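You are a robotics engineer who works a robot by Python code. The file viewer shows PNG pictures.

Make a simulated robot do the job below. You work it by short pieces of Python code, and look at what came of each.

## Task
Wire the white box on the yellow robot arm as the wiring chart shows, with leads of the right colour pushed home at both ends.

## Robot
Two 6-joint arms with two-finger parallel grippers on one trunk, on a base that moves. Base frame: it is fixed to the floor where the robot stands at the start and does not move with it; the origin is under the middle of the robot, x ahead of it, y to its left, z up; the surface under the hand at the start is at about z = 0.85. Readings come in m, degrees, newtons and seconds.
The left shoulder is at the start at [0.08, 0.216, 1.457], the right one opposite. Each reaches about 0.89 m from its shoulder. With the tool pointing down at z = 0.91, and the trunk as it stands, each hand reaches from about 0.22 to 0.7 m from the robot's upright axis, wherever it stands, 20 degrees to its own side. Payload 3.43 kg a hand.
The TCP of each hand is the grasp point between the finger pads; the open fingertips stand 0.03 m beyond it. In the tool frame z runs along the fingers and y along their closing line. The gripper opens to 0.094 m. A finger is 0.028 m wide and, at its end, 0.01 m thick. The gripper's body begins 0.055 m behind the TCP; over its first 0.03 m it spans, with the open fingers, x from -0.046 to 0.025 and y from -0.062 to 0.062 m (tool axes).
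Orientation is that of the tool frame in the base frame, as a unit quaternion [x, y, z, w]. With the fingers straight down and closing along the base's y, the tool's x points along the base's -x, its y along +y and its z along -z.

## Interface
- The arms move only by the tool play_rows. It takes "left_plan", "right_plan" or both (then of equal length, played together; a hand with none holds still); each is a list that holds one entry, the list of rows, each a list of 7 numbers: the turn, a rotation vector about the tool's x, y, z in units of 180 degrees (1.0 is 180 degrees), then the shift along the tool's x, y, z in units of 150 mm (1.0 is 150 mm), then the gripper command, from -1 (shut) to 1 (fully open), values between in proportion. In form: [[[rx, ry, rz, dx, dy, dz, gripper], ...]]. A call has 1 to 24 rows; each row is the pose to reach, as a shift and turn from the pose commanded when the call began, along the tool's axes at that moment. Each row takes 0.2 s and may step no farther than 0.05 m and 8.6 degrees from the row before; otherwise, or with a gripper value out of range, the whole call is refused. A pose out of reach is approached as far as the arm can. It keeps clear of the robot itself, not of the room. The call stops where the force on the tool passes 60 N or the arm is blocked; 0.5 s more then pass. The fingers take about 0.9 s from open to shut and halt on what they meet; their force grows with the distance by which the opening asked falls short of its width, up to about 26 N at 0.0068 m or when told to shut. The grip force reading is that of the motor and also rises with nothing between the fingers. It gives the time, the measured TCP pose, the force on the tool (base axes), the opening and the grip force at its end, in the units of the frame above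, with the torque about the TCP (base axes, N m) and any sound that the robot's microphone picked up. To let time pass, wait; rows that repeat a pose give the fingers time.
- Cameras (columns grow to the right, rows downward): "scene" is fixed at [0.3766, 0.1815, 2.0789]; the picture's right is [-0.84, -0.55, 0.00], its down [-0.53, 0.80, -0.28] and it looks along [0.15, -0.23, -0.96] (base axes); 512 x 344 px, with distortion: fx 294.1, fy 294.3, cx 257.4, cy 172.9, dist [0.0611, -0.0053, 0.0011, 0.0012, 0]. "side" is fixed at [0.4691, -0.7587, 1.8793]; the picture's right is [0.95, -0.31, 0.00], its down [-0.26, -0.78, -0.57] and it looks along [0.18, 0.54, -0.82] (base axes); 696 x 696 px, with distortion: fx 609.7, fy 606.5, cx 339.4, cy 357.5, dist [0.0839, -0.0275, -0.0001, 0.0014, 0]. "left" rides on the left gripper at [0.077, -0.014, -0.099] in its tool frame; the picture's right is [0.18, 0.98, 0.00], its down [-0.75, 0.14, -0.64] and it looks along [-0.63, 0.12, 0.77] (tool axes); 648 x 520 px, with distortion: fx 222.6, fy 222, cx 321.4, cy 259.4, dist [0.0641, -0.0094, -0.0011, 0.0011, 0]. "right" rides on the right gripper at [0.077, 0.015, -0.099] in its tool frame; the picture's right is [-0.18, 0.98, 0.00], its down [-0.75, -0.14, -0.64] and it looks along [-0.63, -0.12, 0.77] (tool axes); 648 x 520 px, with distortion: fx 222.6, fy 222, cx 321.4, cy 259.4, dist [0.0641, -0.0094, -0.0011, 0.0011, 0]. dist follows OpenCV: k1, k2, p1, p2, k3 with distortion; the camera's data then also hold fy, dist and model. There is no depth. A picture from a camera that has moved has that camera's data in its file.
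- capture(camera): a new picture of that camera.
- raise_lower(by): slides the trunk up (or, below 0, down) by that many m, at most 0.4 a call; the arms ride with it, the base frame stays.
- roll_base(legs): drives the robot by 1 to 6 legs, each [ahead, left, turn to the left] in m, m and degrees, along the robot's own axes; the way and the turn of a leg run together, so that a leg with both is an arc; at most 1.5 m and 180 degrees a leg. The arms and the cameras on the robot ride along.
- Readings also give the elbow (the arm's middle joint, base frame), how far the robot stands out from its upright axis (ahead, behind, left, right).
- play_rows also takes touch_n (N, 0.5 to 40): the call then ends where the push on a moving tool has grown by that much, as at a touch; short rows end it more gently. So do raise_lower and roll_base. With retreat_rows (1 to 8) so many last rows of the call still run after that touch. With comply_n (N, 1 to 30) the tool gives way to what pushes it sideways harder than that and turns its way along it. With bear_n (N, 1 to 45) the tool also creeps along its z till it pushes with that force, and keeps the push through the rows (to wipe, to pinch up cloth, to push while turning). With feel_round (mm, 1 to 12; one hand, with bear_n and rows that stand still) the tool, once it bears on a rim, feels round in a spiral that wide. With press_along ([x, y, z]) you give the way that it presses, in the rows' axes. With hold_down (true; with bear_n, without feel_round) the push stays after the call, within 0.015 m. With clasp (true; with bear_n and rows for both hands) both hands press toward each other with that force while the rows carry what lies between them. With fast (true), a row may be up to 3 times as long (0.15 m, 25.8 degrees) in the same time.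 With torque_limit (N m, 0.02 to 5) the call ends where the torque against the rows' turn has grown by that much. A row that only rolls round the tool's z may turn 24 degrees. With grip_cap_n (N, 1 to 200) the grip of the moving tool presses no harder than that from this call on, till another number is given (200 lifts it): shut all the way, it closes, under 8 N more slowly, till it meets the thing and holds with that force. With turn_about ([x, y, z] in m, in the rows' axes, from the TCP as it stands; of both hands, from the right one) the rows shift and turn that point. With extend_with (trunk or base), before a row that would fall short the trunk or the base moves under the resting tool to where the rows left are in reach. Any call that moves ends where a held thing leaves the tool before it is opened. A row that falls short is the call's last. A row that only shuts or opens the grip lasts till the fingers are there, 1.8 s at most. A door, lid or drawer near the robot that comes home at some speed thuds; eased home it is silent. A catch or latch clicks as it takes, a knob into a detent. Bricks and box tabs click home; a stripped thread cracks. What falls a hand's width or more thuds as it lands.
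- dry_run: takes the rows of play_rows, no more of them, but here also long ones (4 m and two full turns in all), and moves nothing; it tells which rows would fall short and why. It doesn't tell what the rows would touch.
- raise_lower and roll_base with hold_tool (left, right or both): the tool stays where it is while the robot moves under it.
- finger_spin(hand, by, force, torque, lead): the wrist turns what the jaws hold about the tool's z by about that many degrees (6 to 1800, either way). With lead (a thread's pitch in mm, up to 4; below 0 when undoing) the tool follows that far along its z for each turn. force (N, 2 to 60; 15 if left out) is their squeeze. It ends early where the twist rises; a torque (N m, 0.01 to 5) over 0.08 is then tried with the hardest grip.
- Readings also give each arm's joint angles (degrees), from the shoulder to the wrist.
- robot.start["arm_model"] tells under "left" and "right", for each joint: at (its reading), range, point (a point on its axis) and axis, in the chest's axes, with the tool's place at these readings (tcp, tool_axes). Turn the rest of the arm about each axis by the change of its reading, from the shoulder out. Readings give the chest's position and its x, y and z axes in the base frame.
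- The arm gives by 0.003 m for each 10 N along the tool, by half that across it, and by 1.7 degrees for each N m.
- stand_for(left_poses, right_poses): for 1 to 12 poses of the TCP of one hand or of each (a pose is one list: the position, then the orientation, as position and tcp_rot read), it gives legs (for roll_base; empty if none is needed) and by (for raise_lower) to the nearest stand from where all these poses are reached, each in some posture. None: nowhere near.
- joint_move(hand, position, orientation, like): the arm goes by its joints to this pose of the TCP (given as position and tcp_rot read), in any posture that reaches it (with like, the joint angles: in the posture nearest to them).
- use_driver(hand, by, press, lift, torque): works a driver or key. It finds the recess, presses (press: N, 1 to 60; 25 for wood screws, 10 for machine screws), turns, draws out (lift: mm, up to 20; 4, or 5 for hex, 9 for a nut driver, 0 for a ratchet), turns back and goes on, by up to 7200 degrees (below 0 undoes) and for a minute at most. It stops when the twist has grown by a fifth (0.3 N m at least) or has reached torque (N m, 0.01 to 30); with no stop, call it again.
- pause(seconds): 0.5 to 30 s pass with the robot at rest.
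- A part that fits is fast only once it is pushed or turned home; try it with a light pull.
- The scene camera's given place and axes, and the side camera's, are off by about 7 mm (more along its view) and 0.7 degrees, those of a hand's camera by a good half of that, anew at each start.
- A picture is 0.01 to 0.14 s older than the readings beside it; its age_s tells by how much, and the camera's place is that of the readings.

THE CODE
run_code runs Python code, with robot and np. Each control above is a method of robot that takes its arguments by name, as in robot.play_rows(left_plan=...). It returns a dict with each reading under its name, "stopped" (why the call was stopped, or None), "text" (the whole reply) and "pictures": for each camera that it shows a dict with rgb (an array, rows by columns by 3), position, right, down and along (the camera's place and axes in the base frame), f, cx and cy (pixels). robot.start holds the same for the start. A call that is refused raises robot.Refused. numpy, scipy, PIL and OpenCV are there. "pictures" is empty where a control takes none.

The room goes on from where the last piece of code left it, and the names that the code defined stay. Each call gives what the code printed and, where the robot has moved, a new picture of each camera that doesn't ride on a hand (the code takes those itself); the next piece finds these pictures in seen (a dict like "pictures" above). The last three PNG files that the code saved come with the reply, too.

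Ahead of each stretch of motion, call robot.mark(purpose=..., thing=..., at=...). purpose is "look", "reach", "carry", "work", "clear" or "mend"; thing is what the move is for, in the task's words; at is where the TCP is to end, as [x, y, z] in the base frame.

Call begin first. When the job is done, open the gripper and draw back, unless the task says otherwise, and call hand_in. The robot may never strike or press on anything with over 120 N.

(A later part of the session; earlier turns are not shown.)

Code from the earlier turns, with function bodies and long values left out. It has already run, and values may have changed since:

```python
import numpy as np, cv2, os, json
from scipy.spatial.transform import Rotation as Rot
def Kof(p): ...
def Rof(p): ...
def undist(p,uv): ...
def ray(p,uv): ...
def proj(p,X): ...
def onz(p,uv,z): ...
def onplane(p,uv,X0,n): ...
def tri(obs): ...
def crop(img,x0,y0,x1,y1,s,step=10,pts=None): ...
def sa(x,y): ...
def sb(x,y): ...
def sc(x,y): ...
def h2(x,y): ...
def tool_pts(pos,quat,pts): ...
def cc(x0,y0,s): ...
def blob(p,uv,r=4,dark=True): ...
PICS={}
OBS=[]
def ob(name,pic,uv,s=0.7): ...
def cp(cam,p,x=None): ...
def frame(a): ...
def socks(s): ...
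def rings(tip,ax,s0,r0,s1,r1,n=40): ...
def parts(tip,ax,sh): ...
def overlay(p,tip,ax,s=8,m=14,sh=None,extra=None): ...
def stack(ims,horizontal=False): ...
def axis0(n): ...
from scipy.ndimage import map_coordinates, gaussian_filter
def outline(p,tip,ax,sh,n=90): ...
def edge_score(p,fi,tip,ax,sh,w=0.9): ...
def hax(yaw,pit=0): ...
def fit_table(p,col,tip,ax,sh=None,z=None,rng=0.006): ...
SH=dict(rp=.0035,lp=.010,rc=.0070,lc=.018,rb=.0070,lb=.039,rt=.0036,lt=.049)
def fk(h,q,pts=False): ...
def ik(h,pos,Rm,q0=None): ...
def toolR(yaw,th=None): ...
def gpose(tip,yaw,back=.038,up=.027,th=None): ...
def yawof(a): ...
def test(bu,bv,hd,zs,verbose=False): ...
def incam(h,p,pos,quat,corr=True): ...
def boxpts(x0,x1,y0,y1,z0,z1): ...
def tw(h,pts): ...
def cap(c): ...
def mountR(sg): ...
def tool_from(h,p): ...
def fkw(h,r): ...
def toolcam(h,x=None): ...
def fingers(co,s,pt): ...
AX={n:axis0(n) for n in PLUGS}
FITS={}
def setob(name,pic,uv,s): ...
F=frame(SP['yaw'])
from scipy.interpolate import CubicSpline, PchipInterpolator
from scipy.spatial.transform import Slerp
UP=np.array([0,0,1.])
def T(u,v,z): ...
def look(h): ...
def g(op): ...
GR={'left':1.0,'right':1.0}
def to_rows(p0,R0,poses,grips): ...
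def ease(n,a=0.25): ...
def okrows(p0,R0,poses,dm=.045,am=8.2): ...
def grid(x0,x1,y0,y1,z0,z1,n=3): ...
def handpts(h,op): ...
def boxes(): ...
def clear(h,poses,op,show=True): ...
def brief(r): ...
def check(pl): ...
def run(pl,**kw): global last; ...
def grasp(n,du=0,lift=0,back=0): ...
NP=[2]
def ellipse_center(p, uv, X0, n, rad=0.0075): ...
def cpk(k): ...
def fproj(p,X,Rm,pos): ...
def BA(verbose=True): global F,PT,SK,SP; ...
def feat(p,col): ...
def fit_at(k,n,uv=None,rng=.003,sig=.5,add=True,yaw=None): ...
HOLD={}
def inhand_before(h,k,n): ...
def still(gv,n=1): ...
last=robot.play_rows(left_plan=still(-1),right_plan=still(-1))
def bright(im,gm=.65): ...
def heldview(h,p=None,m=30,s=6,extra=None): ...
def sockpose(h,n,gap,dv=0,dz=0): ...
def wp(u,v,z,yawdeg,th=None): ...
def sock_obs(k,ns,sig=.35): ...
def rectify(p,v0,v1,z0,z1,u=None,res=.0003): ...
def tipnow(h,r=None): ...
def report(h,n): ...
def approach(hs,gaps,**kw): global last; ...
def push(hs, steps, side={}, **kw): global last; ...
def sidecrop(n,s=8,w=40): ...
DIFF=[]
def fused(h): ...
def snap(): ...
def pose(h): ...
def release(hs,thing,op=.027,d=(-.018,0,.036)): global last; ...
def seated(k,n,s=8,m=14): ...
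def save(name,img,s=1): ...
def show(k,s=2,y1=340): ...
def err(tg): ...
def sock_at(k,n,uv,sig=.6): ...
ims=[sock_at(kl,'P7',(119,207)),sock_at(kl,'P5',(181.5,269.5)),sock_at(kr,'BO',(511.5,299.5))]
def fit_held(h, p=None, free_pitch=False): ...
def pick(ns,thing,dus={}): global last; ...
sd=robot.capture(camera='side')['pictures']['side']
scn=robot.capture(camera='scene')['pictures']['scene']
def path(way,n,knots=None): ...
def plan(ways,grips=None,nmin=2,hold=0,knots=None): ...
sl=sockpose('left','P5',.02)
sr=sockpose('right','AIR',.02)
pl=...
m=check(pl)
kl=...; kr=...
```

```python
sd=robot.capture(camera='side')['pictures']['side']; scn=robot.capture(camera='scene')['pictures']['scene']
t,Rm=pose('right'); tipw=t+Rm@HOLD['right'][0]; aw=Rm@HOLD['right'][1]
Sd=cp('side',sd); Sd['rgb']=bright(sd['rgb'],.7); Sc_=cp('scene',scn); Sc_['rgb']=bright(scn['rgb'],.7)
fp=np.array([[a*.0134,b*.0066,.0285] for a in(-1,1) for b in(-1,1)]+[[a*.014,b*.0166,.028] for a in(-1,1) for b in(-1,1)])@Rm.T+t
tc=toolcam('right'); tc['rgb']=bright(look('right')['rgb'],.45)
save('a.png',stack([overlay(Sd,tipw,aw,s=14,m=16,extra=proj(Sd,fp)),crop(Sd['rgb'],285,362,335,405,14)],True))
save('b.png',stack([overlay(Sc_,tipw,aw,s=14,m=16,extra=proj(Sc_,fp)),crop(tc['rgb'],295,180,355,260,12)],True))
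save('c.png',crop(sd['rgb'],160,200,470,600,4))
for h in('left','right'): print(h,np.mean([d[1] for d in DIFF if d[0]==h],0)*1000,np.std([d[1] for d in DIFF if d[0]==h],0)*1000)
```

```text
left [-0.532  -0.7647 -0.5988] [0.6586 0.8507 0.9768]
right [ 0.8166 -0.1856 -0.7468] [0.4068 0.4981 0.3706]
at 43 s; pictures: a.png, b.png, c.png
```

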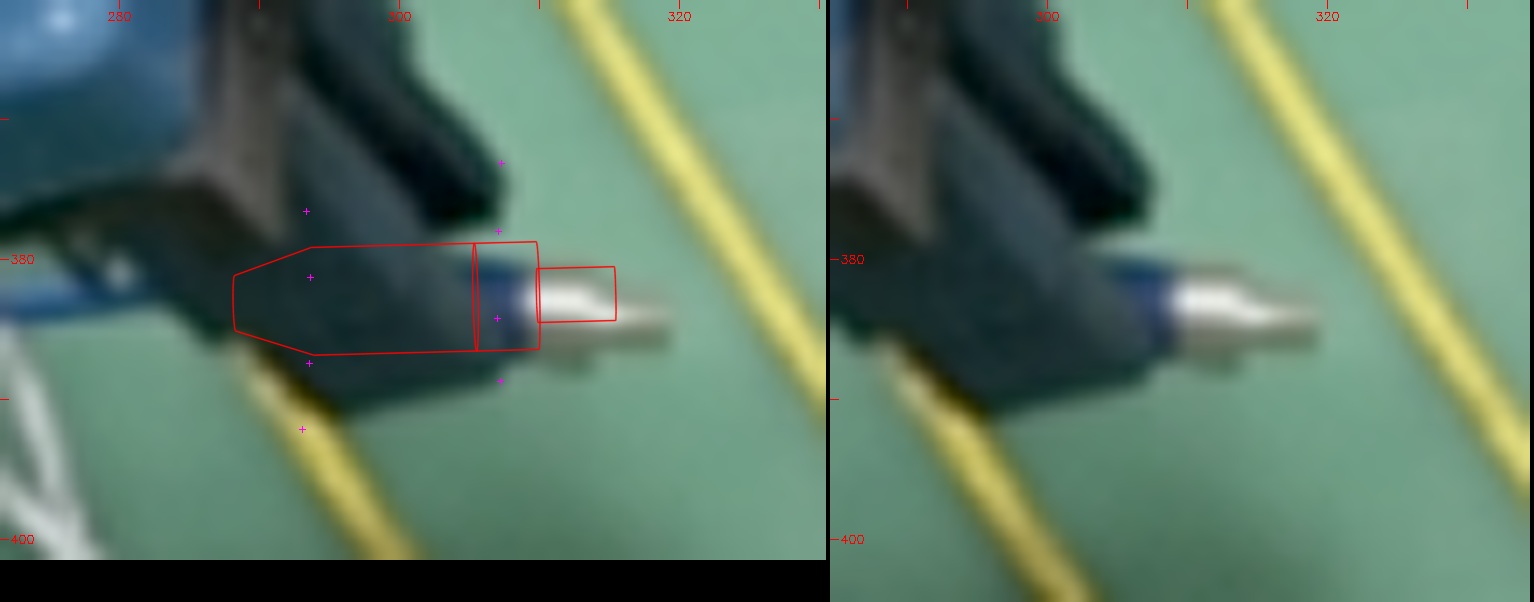

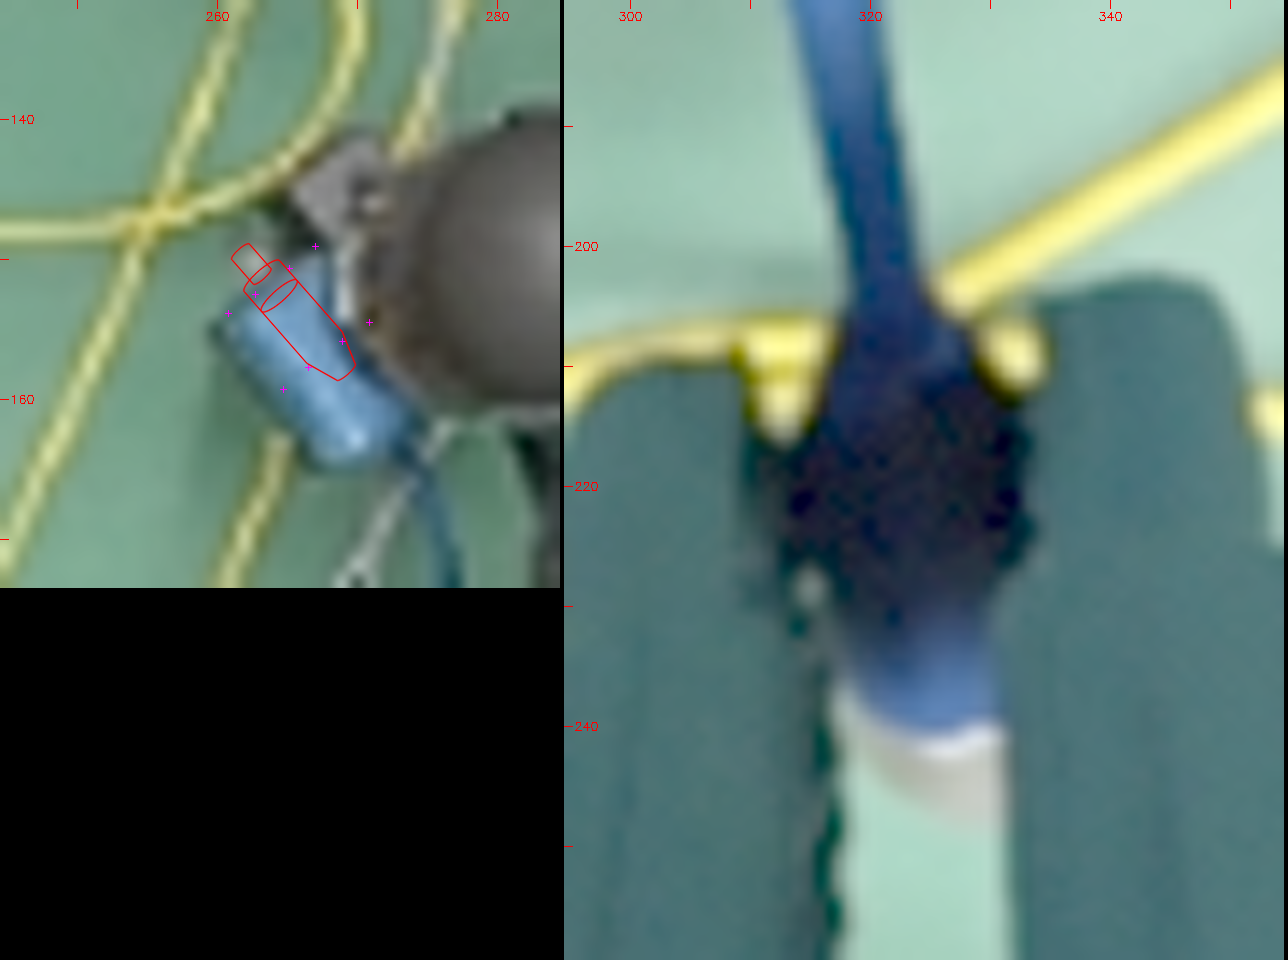

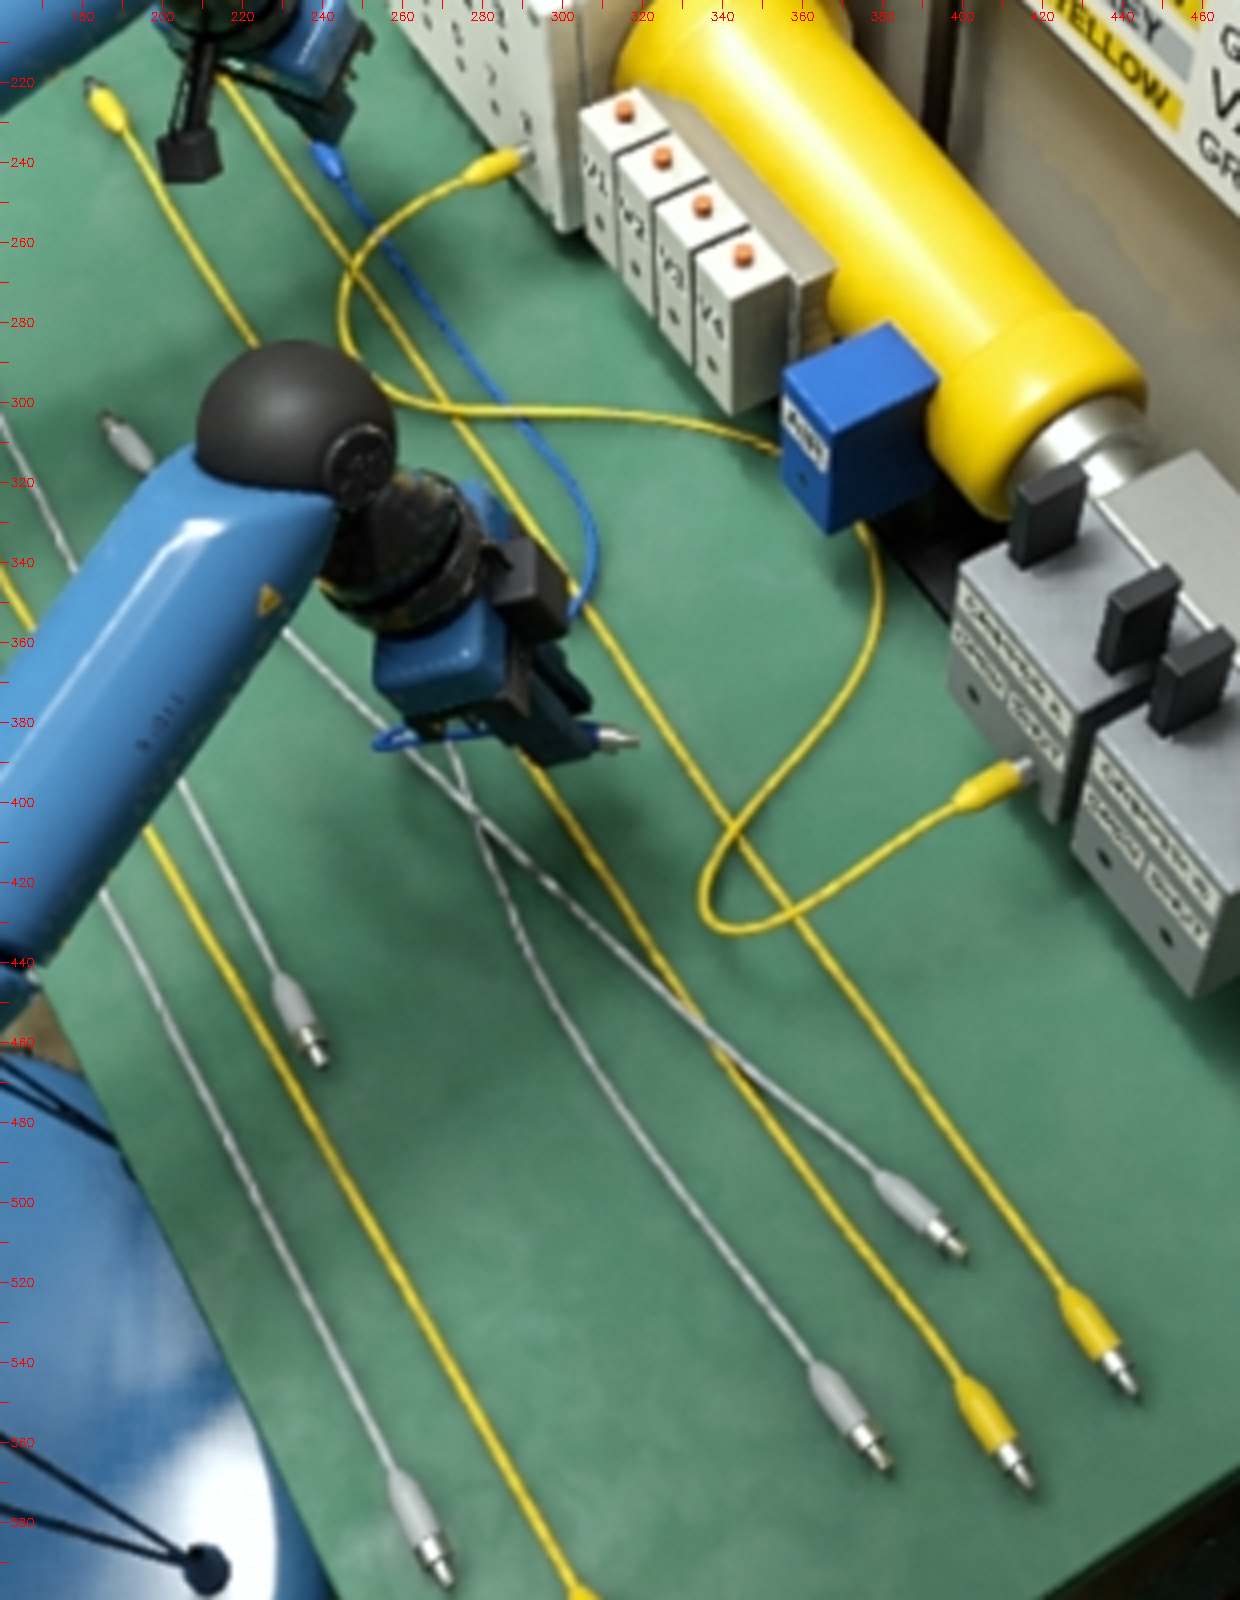

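```python
GEN=[0]
def moved(n):
    GEN[0]+=1; o='t_%d%s'%(GEN[0],n); PT[o]=PT['t'+n].copy()
    OBS[:]=[((o,)+x[1:] if x[0]=='t'+n else x) for x in OBS]
def fixed_pics():
    i=NP[0]; NP[0]+=1
    PICS['S%d'%i]=('side',robot.capture(camera='side')['pictures']['side']); PICS['C%d'%i]=('scene',robot.capture(camera='scene')['pictures']['scene']); return 'S%d'%i,'C%d'%i
def relocate(k,n,tip,rear,rng=.003):
    p=cpk(k); a=onz(p,tip,SP['zt']); b=onz(p,rear,SP['zt']); moved(n); AX[n]=(a-b)/np.linalg.norm(a-b); old=PT['t'+n].copy(); PT['t'+n]=(a+b)/2+AX[n]*.0245
    im=fit_at(k,n,add=False,rng=rng); PT['t'+n],AX[n]=FITS[k,n][:2]; print('  now',(F@PT['t'+n]).round(4),'shift',(F@(PT['t'+n]-old)*1000).round(0)); return im
ks,kc=fixed_pics()
ims=[sock_obs(kl,['P7','P5']),sock_obs(kr,['AIR','V4'])]; BA(False)
f=cc(160,200,4)
ims=[relocate(kl,'BL',(379.5,205),(350,175.5)),relocate(ks,'G1R',f(963,1253),f(880,1178)),relocate(ks,'G2R',f(886,1466),f(815,1368)),relocate(ks,'Y3R',f(1030,1483),f(962,1380)),
     relocate(ks,'Y3L',f(89,80),f(119,128)),fit_at(kl,'Y2L',add=False),fit_at(ks,'Y2R',add=False)]
def topview(k,u0=.28,u1=.72,v0=.35,v1=-.72,z=None,res=.0006):
    p=cpk(k); z=SP['zt']-.004 if z is None else z; us=np.arange(u1,u0,-res); vs=np.arange(v0,v1,-res)
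    X=np.stack(np.broadcast_arrays(us[:,None],vs[None,:],z),2).reshape(-1,3)@F; q=proj(p,X).astype(np.float32); c=(X-p['position'])@Rof(p)
    q[(c[:,2]<.01)|(np.hypot(c[:,0],c[:,1])>2.1*c[:,2])]=-10; q=q.reshape(len(us),len(vs),2); im=cv2.remap(p['rgb'],q[...,0],q[...,1],cv2.INTER_CUBIC)
    for u in np.arange(np.ceil(u0*20)/20,u1,.05): y=int((u1-u)/res); cv2.line(im,(0,y),(10,y),(255,0,0)); cv2.putText(im,'%.2f'%u,(12,y+4),0,.4,(255,0,0))
    for v in np.arange(np.ceil(v1*20)/20,v0,.05):
        x=int((v0-v)/res); cv2.putText(im,'%.2f'%v,(x-15,14),0,.4,(255,0,0))
        for u in np.arange(np.ceil(u0*20)/20,u1,.05): cv2.circle(im,(x,int((u1-u)/res)),1,(255,0,0),-1)
    return im
save('a.png',stack(ims,True)); save('b.png',stack([topview(ks),topview(kc)])); save('c.png',topview(kr,.42,.68,-.1,-.55,res=.0004))
```

```text
L7 P7 dv,dz [-0.2  0.2] r 4.3
L7 P5 dv,dz [-0.   0.3] r 4.1
R7 AIR dv,dz [-1.6  0.6] r 3.9
R7 V4 dv,dz [-1.3 -0.3] r 4.5
L7 BL d [0.  0.7 0. ] yaw 86.3 0.47
  now [0.6251 0.1853 0.8586] shift [-5. 24.  0.]
S8 G1R d [ 0.3  1.1 -0. ] yaw -75.2 0.4
  now [ 0.5679 -0.579   0.8586] shift [12.  2. -0.]
S8 G2R d [ 3.3 -4.2 -0. ] yaw -81.2 0.34
  now [ 0.4937 -0.6411  0.8586] shift [ 6. -2.  0.]
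S8 Y3R d [-0.4  1.8 -0. ] yaw -90.0 0.45
  now [ 0.5361 -0.6705  0.8586] shift [8. 0. 0.]
S8 Y3L d [-1.1 -2.1 -0. ] yaw 91.8 0.43
  now [0.5304 0.2851 0.8586] shift [ 3.  0. -0.]
L7 Y2L d [-0.8  0.1 -0. ] yaw 89.5 0.34
S8 Y2R d [ 0.1  0.4 -0. ] yaw -89.9 0.45
at 43 s; pictures: a.png, b.png, c.png
```

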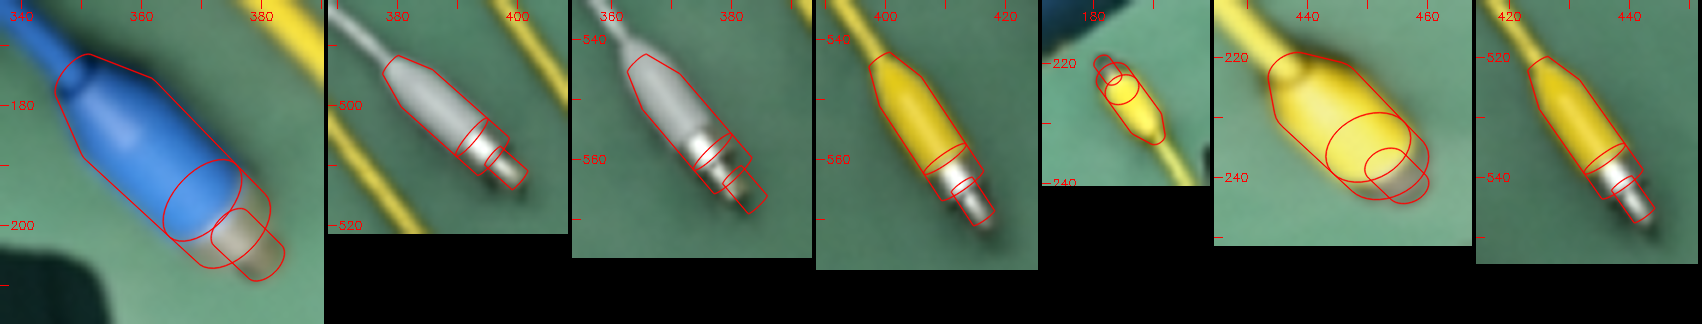

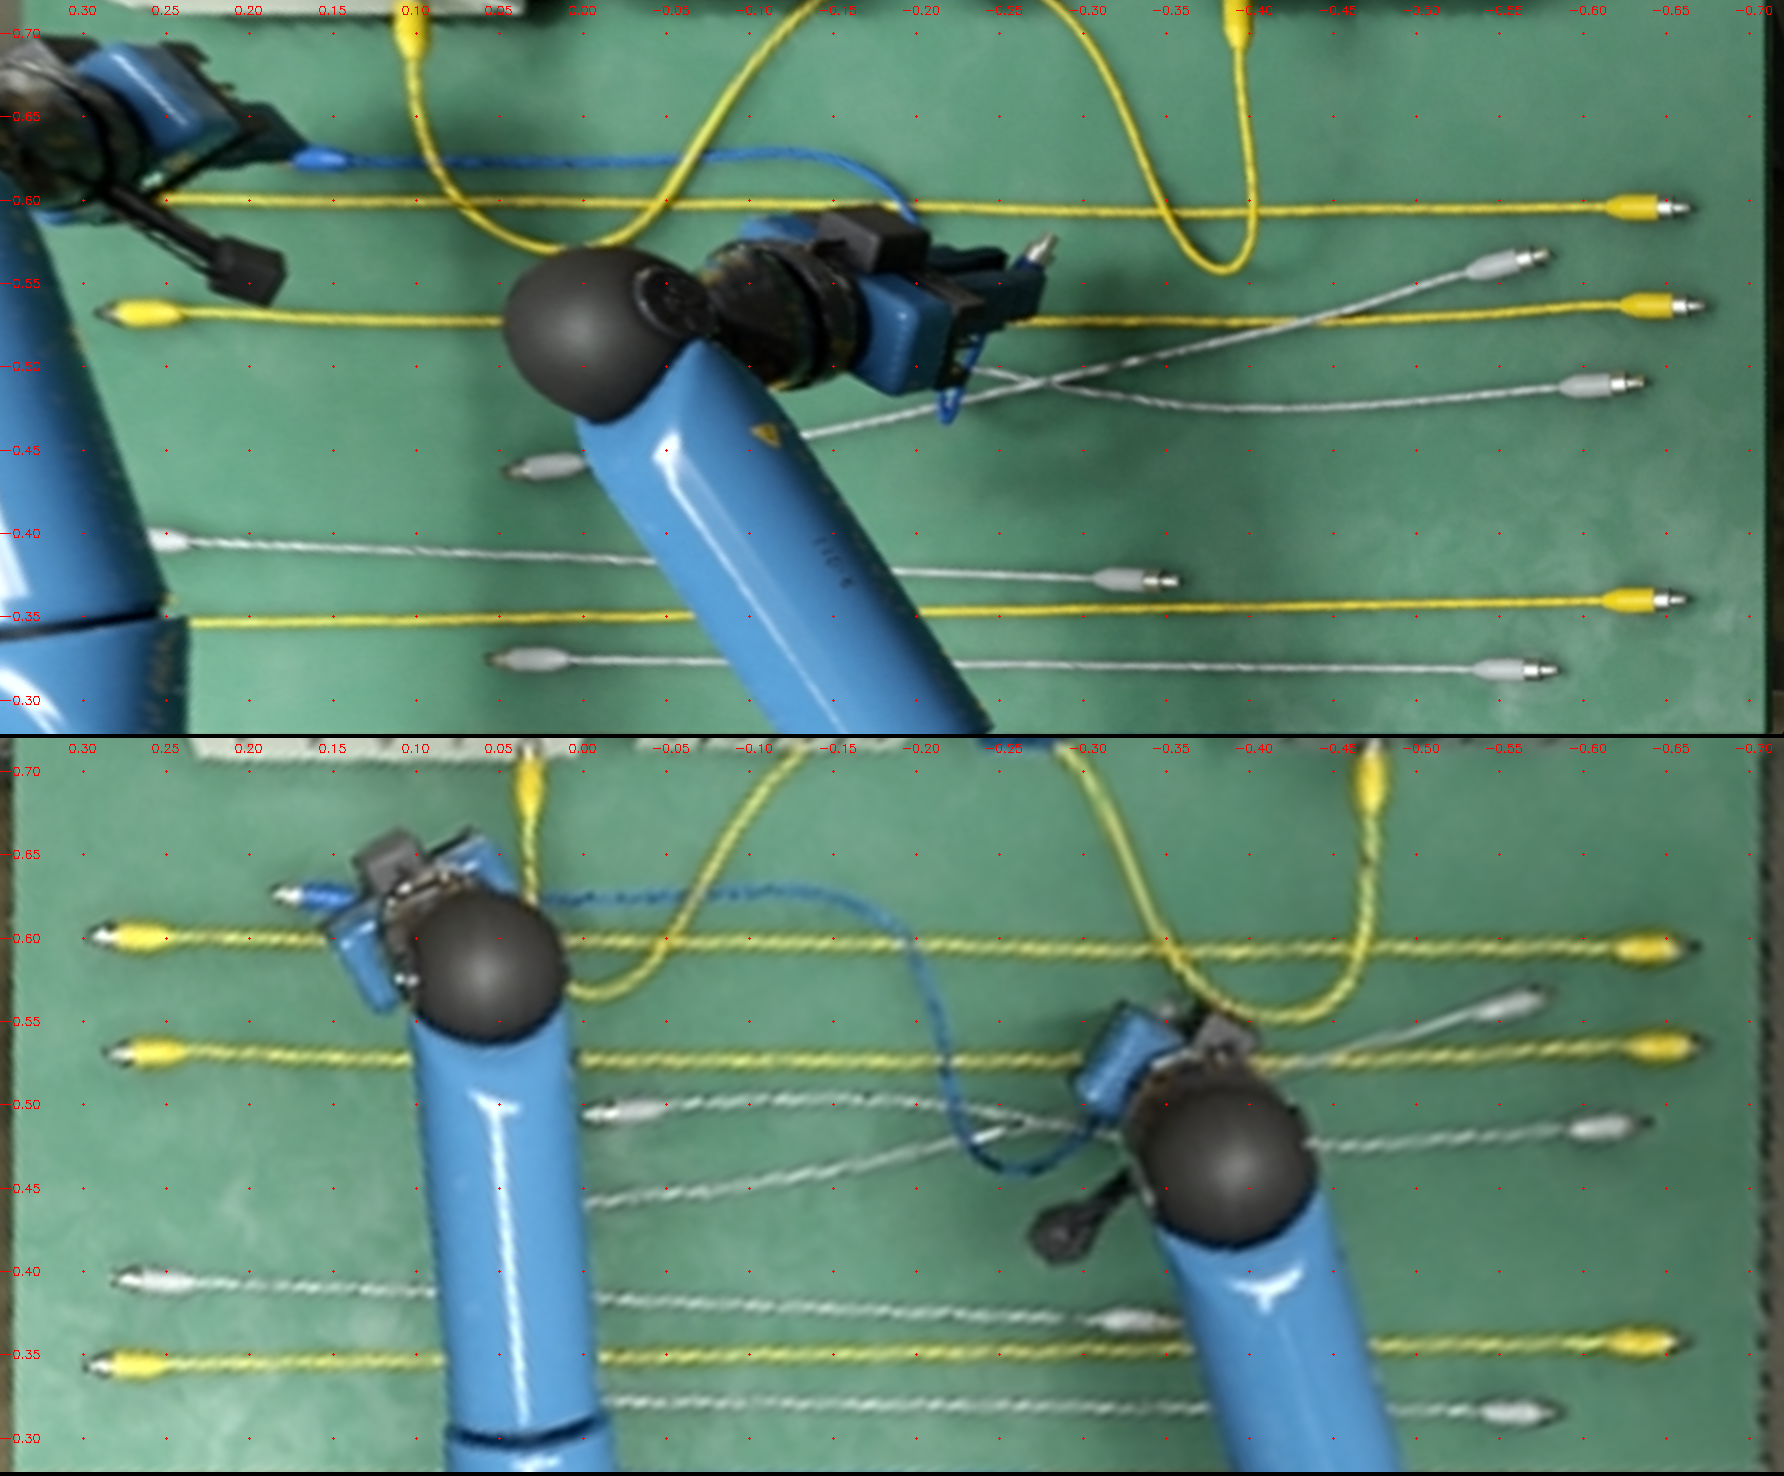

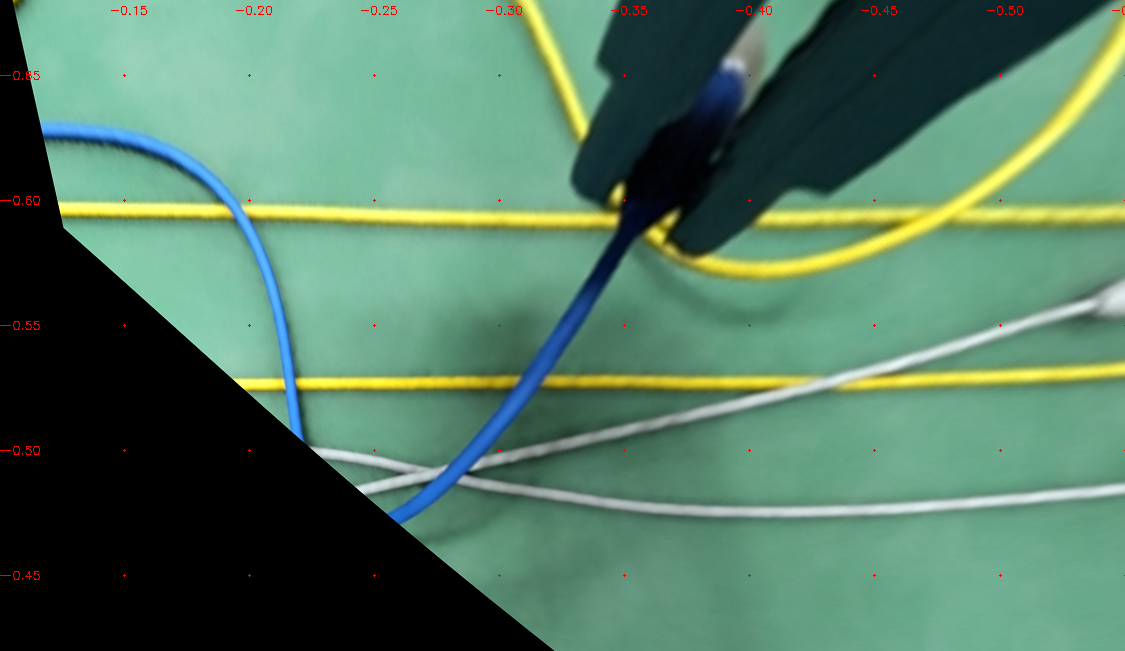

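```python
BACK=.0345
AX['BL']=hax(SP['yaw']+np.radians(87.5))
hl=grasp('BL',.003,.012); dr=wp(.551,-.298,.8855,-45)
pl=plan({'left':[grasp('BL',0,.055,.008),hl],'right':[wp(.549,-.298,.91,-42),dr]},{'left':(g(.026),0,.3)},nmin=12); m=check(pl)
if m>.003:
    pl[0]['right_plan'][0].append(pl[0]['right_plan'][0][-1][:6]+[g(.022)]); pl[0]['left_plan'][0].append(pl[0]['left_plan'][0][-1])
    robot.mark(purpose='mend',thing='blue lead',at=list(hl[0])); run(pl); GR['right']=g(.022)
    kl,kr=snap(); err({'left':hl,'right':dr})
    save('a.png',stack([show(kl),show(kr)])); save('b.png',stack([fit_at(kl,'BL',add=False),heldview('right',m=45)],True))
```

```text
left clear [(('cam', 'plugP9'), 16, 11), (('body', 'box'), 24, 11), (('cam', 'box'), 39, 11), (('finger', 'box'), 42, 11)]
right clear [(('body', 'air'), 112, 11), (('finger', 'air'), 125, 9), (('finger', 'grips'), 135, 7), (('body', 'grips'), 141, 11)]
rows 12 dry: every row is in reach
t 45.8 stopped None 
 ('left', [0.6279, 0.1514, 0.8954], 'F(uvz)', [0.2, -0.6, -0.5], 'M', [0.02, -0.01, 0.02], 'open', 0.026, 0.0) 
 ('right', [0.5514, -0.297, 0.8867], 'F(uvz)', [0.1, -0.3, 0.2], 'M', [0.0, -0.01, 0.02], 'open', 0.0223, 0.0)
  > left joints allow a turn about the tool's z of: [250.0, -90.0]
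  > right joints allow a turn about the tool's z of: [100.0, -240.0]
left err mm [ 0.6  1.3 -2. ] deg [0.2  0.04 0.33]
right err mm [0.2 0.9 0.6] deg [ 0.21 -0.12  0.2 ]
L9 BL d [-3.9  3.8  0. ] yaw 95.7 0.32
at 46 s; pictures: scene, side, a.png, b.png
```

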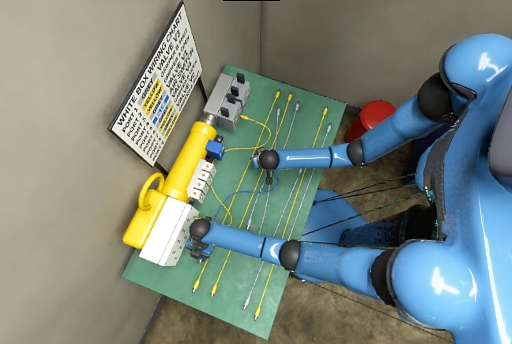

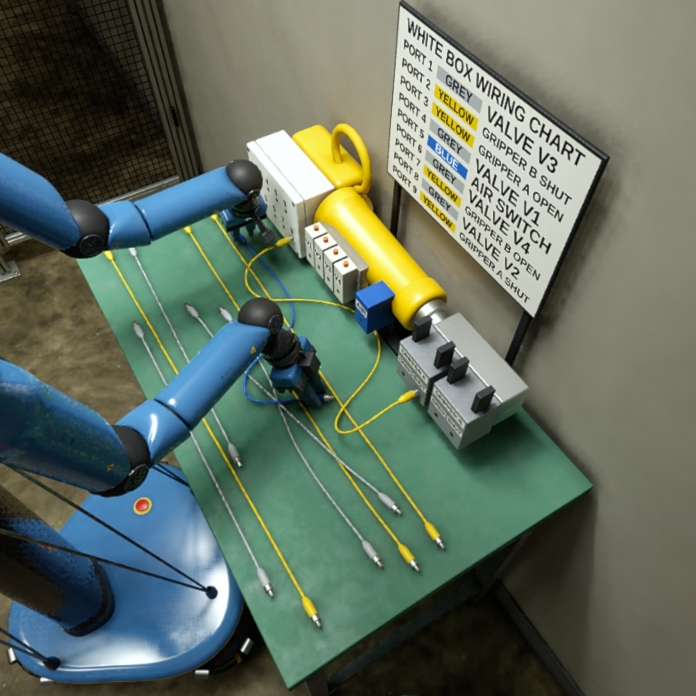

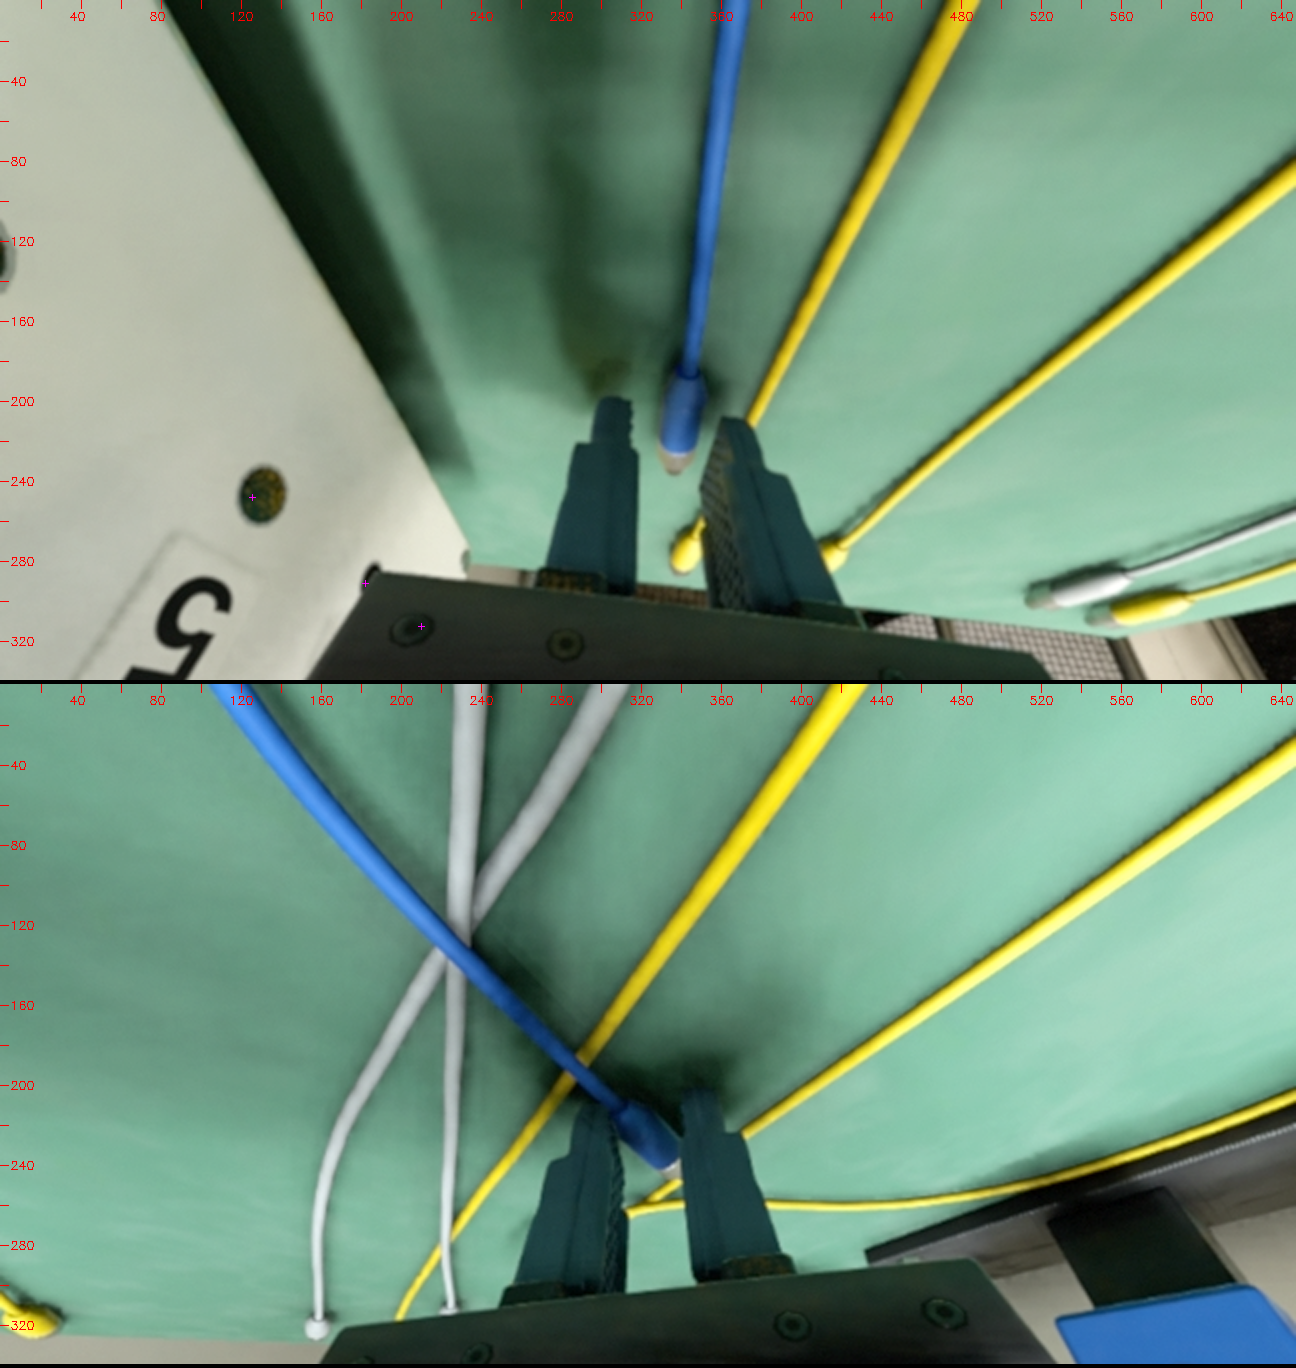

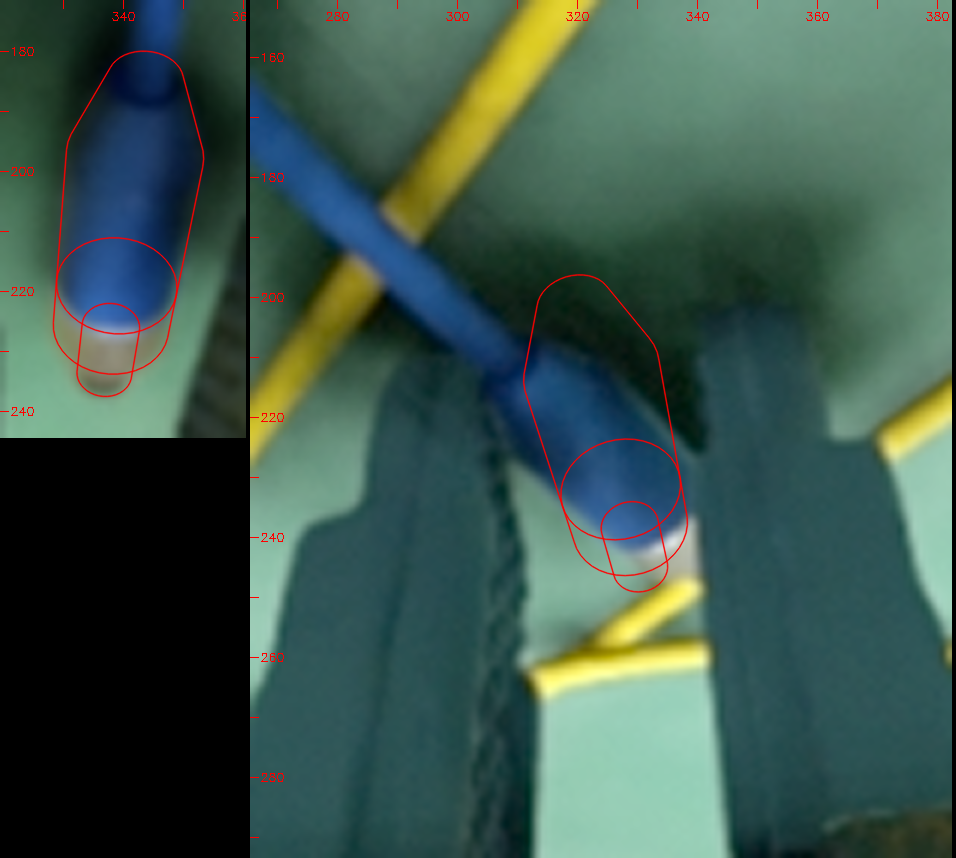

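```python
ims=[sock_at(kl,'P5',(130.5,247))]; BA(False)
ims+=[fit_at(kl,'BL',add=False,yaw=SP['yaw']+np.radians(95))]; moved('BL'); PT['tBL'],AX['BL']=FITS[kl,'BL'][:2]
ims+=[relocate(kr,'BR',(342,244),(309,212))]
p=cpk(kr); q=[F@onz(p,uv,SP['zt']) for uv in[(307,210),(285,189),(260,165)]]; print(np.round(q,4),np.degrees(np.arctan2(*(q[0]-q[1])[1::-1])))
p=cpk(kl); q=[F@onz(p,uv,SP['zt']) for uv in[(345,182),(348,150),(352,120)]]; print(np.round(q,4),np.degrees(np.arctan2(*(q[0]-q[1])[1::-1])))
ks,kc=fixed_pics(); Sd=cpk(ks); Sd['rgb']=bright(Sd['rgb'],.8)
ims.append(overlay(Sd,PT['tBR'],AX['BR'],s=12,m=12))
save('a.png',stack(ims,True))
for h,n in(('left','BL'),('right','BR')):
    t,Rm=pose(h); tg=grasp(n); print(h,(F@t).round(4),(F@tg[0]).round(4),np.degrees(Rot.from_matrix(Rm.T@tg[1]).magnitude()))
```

```text
L9 P5 [131.5 247.3] r 4.6
L9 BL d [-3.2  4.1  0. ] yaw 95.7 0.32
R9 BR d [-0.8 -0.1  0. ] yaw -25.3 0.24
  now [ 0.5861 -0.3203  0.8586] shift [-38. 215.  -0.]
[[ 0.5416 -0.3002  0.8586]
 [ 0.5229 -0.2921  0.8586]
 [ 0.5065 -0.2851  0.8586]] -23.201387097093026
[[0.6265 0.1384 0.8586]
 [0.6292 0.119  0.8586]
 [0.6306 0.1052 0.8586]] 98.00142142919607
left [0.6272 0.152  0.8952] [0.6253 0.155  0.8852] 8.625489937381296
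right [ 0.5511 -0.2972  0.8861] [ 0.5549 -0.3055  0.8852] 20.0008915524273
at 46 s; pictures: a.png
```

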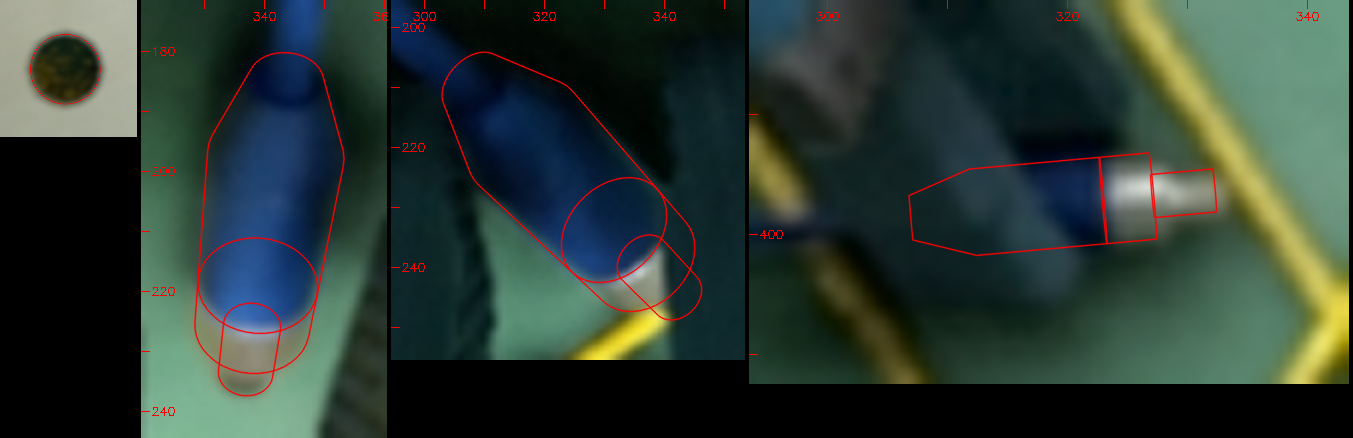

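```python
AX['BL']=hax(SP['yaw']+np.radians(96.3)); AX['BR']=hax(SP['yaw']+np.radians(-25))
gl=grasp('BL',.001); gr=grasp('BR')
pl=plan({'left':[gl],'right':[gr]},{'left':(g(.022),0,.3),'right':(g(.022),0,.3)},nmin=5); m=check(pl)
robot.mark(purpose='mend',thing='blue lead',at=list(gl[0])); run(pl)
def touchdown(h,n=9,step=.0005,f=2):
    global last
    p0,R0=pose(h); last=robot.play_rows(**{h+'_plan':[to_rows(p0,R0,[(p0-UP*step*(i+1),R0) for i in range(n)],[GR[h]]*n)]},touch_n=f)
    print(h,'from',round(p0[2],4),'to',round(pose(h)[0][2],4),'read',last[h+'_position'][2],'F',last[h+'_force'],last['stopped'])
touchdown('left'); touchdown('right')
kl,kr=snap(); err({'left':gl,'right':gr})
ims=[fit_at(kl,'BL',add=False),fit_at(kr,'BR',add=False)]
def around(k,s=6): return crop(bright(PICS[k][1]['rgb'],.6),275,165,385,275,s)
save('a.png',stack(ims+[around(kl),around(kr)],True))
```

```text
left clear [(('cam', 'plugP9'), 3, 4), (('body', 'box'), 16, 4), (('cam', 'box'), 18, 4), (('finger', 'box'), 40, 4)]
right clear [(('body', 'air'), 112, 0), (('finger', 'air'), 121, 0), (('finger', 'grips'), 137, 4), (('body', 'plugAS'), 140, 4)]
rows 5 dry: every row is in reach
t 47.7 stopped None 
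 ('left', [0.6272, 0.155, 0.8856], 'F(uvz)', [-0.0, 0.3, 0.0], 'M', [0.0, 0.0, -0.01], 'open', 0.0222, 0.0) 
 ('right', [0.5531, -0.3053, 0.8852], 'F(uvz)', [-0.2, -0.2, 0.1], 'M', [0.04, 0.02, 0.0], 'open', 0.0223, 0.0)
  > left joints allow a turn about the tool's z of: [260.0, -80.0]
  > right joints allow a turn about the tool's z of: [120.0, -220.0]
left from 0.8865 to 0.8832 read 0.8825 F [0.1, -0.4, 1.2] stopped in row 9 (left hand): the force on the tool changed by as much as was asked; the commanded pose now lies on the row's line, as far along as the tool got
right from 0.8856 to 0.8823 read 0.8822 F [-0.7, -0.5, -0.6] stopped in row 8 (right hand): the force on the tool changed by as much as was asked; the commanded pose now lies on the row's line, as far along as the tool got
left err mm [ 0.8 -0.6 -2.3] deg [-0.09 -0.06 -0.12]
right err mm [ 0.1  0.5 -2.9] deg [ 0.15 -0.07  0.13]
L11 BL d [ 0.1 -0.8  0. ] yaw 95.1 0.25
R11 BR d [-0.6  2.6  0. ] yaw -20.3 0.24
at 53 s; pictures: scene, side, a.png
```

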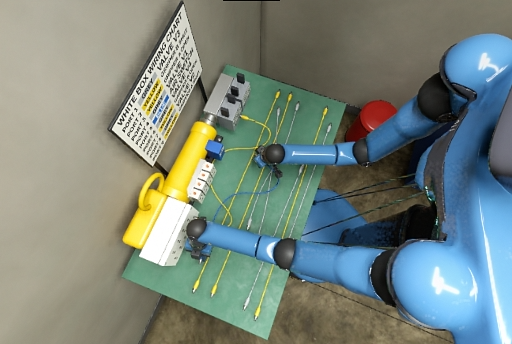

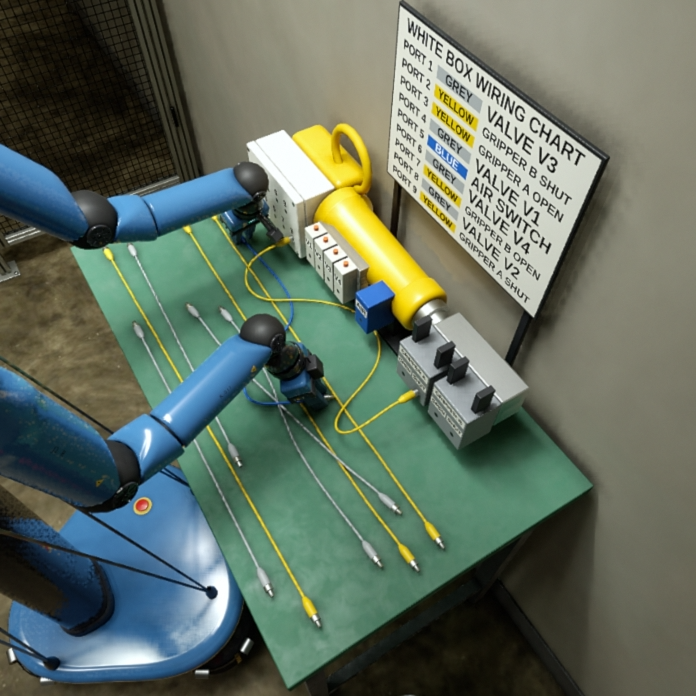

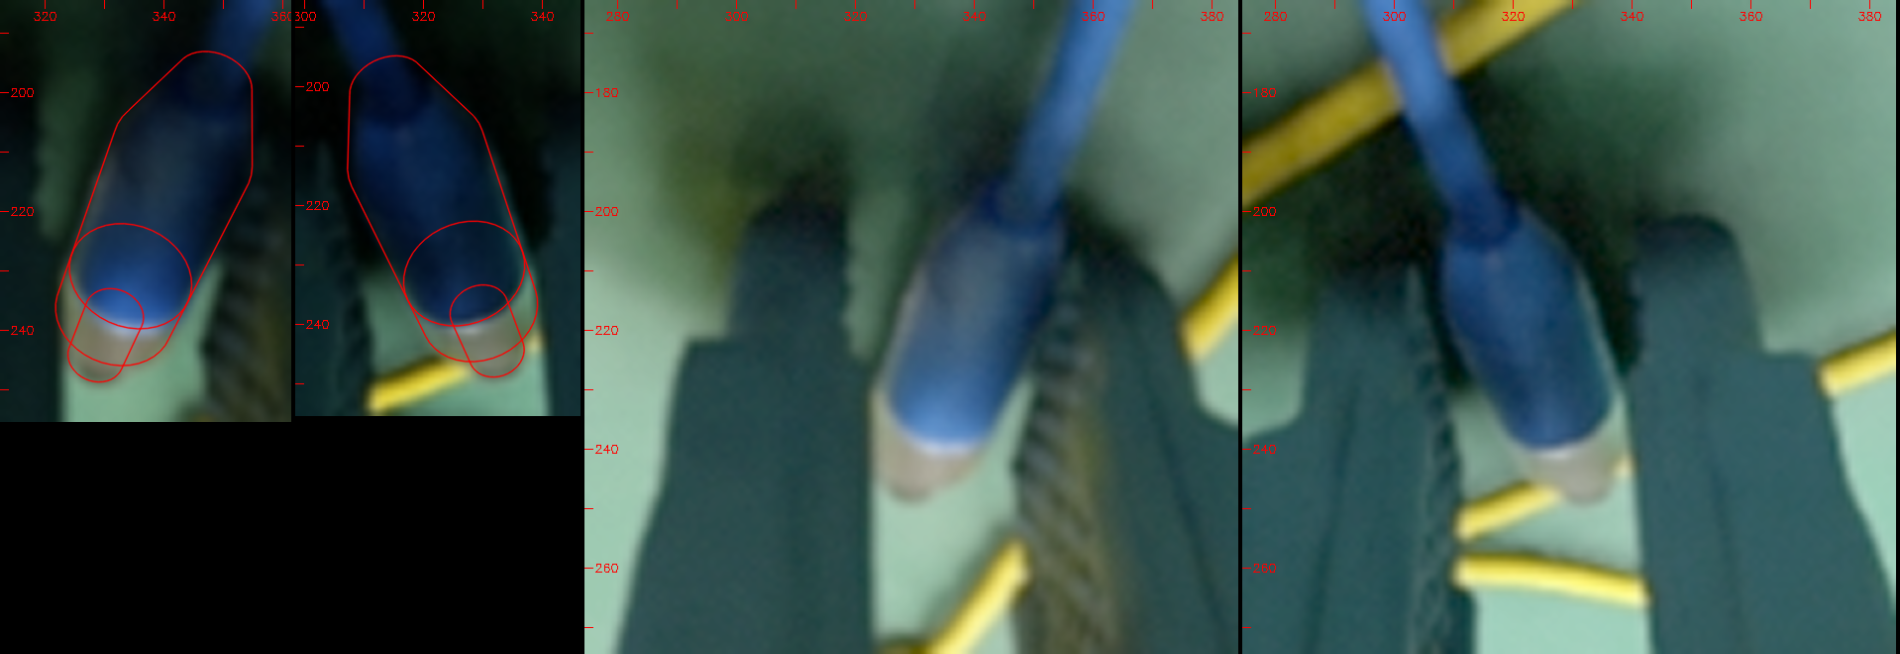

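```python
ZTOUCH=.8825
def hold_from(h,k,n):
    t,a,s=FITS[k,n]; p=cpk(k); tc=toolcam(h); M=Rof(tc)@Rof(p).T
    tt=tc['position']+M@(t-p['position']); aa=M@a; lat=tt[1]; tt[1]=0; aa[1]=0; HOLD[h]=(tt,aa/np.linalg.norm(aa),n[0])
    print(h,'ahead,below',((toolR(0)@tt)[[0,2]]*1000).round(1),'lat',round(lat*1000,1))
hold_from('left',kl,'BL'); hold_from('right',kr,'BR')
last=robot.play_rows(left_plan=still(-1),right_plan=still(-1)); GR.update(left=-1,right=-1); brief(last)
REF={}
for h in('left','right'): print(h,np.round(fit_held(h)[0],1),np.round(fit_held(h,free_pitch=True)[0],1)); REF[h]=look(h)
save('a.png',stack([heldview('left'),heldview('right')],True))
```

```text
left ahead,below [ 34.4 -24.4] lat 1.6
right ahead,below [ 32.9 -23.7] lat 1.7
t 53.8 stopped None 
 ('left', [0.6276, 0.1543, 0.8828], 'F(uvz)', [0.5, -0.0, 0.6], 'M', [0.01, -0.06, -0.02], 'open', 0.0133, 26.0) 
 ('right', [0.5552, -0.3043, 0.8823], 'F(uvz)', [1.0, 0.8, 1.0], 'M', [0.04, -0.01, 0.02], 'open', 0.0134, 26.2)
  > left joints allow a turn about the tool's z of: [260.0, -80.0]
  > right joints allow a turn about the tool's z of: [120.0, -220.0]
left [0. 0.] [0. 0.]
right [0. 0.] [0.6 4.5]
at 54 s; pictures: scene, side, a.png
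```

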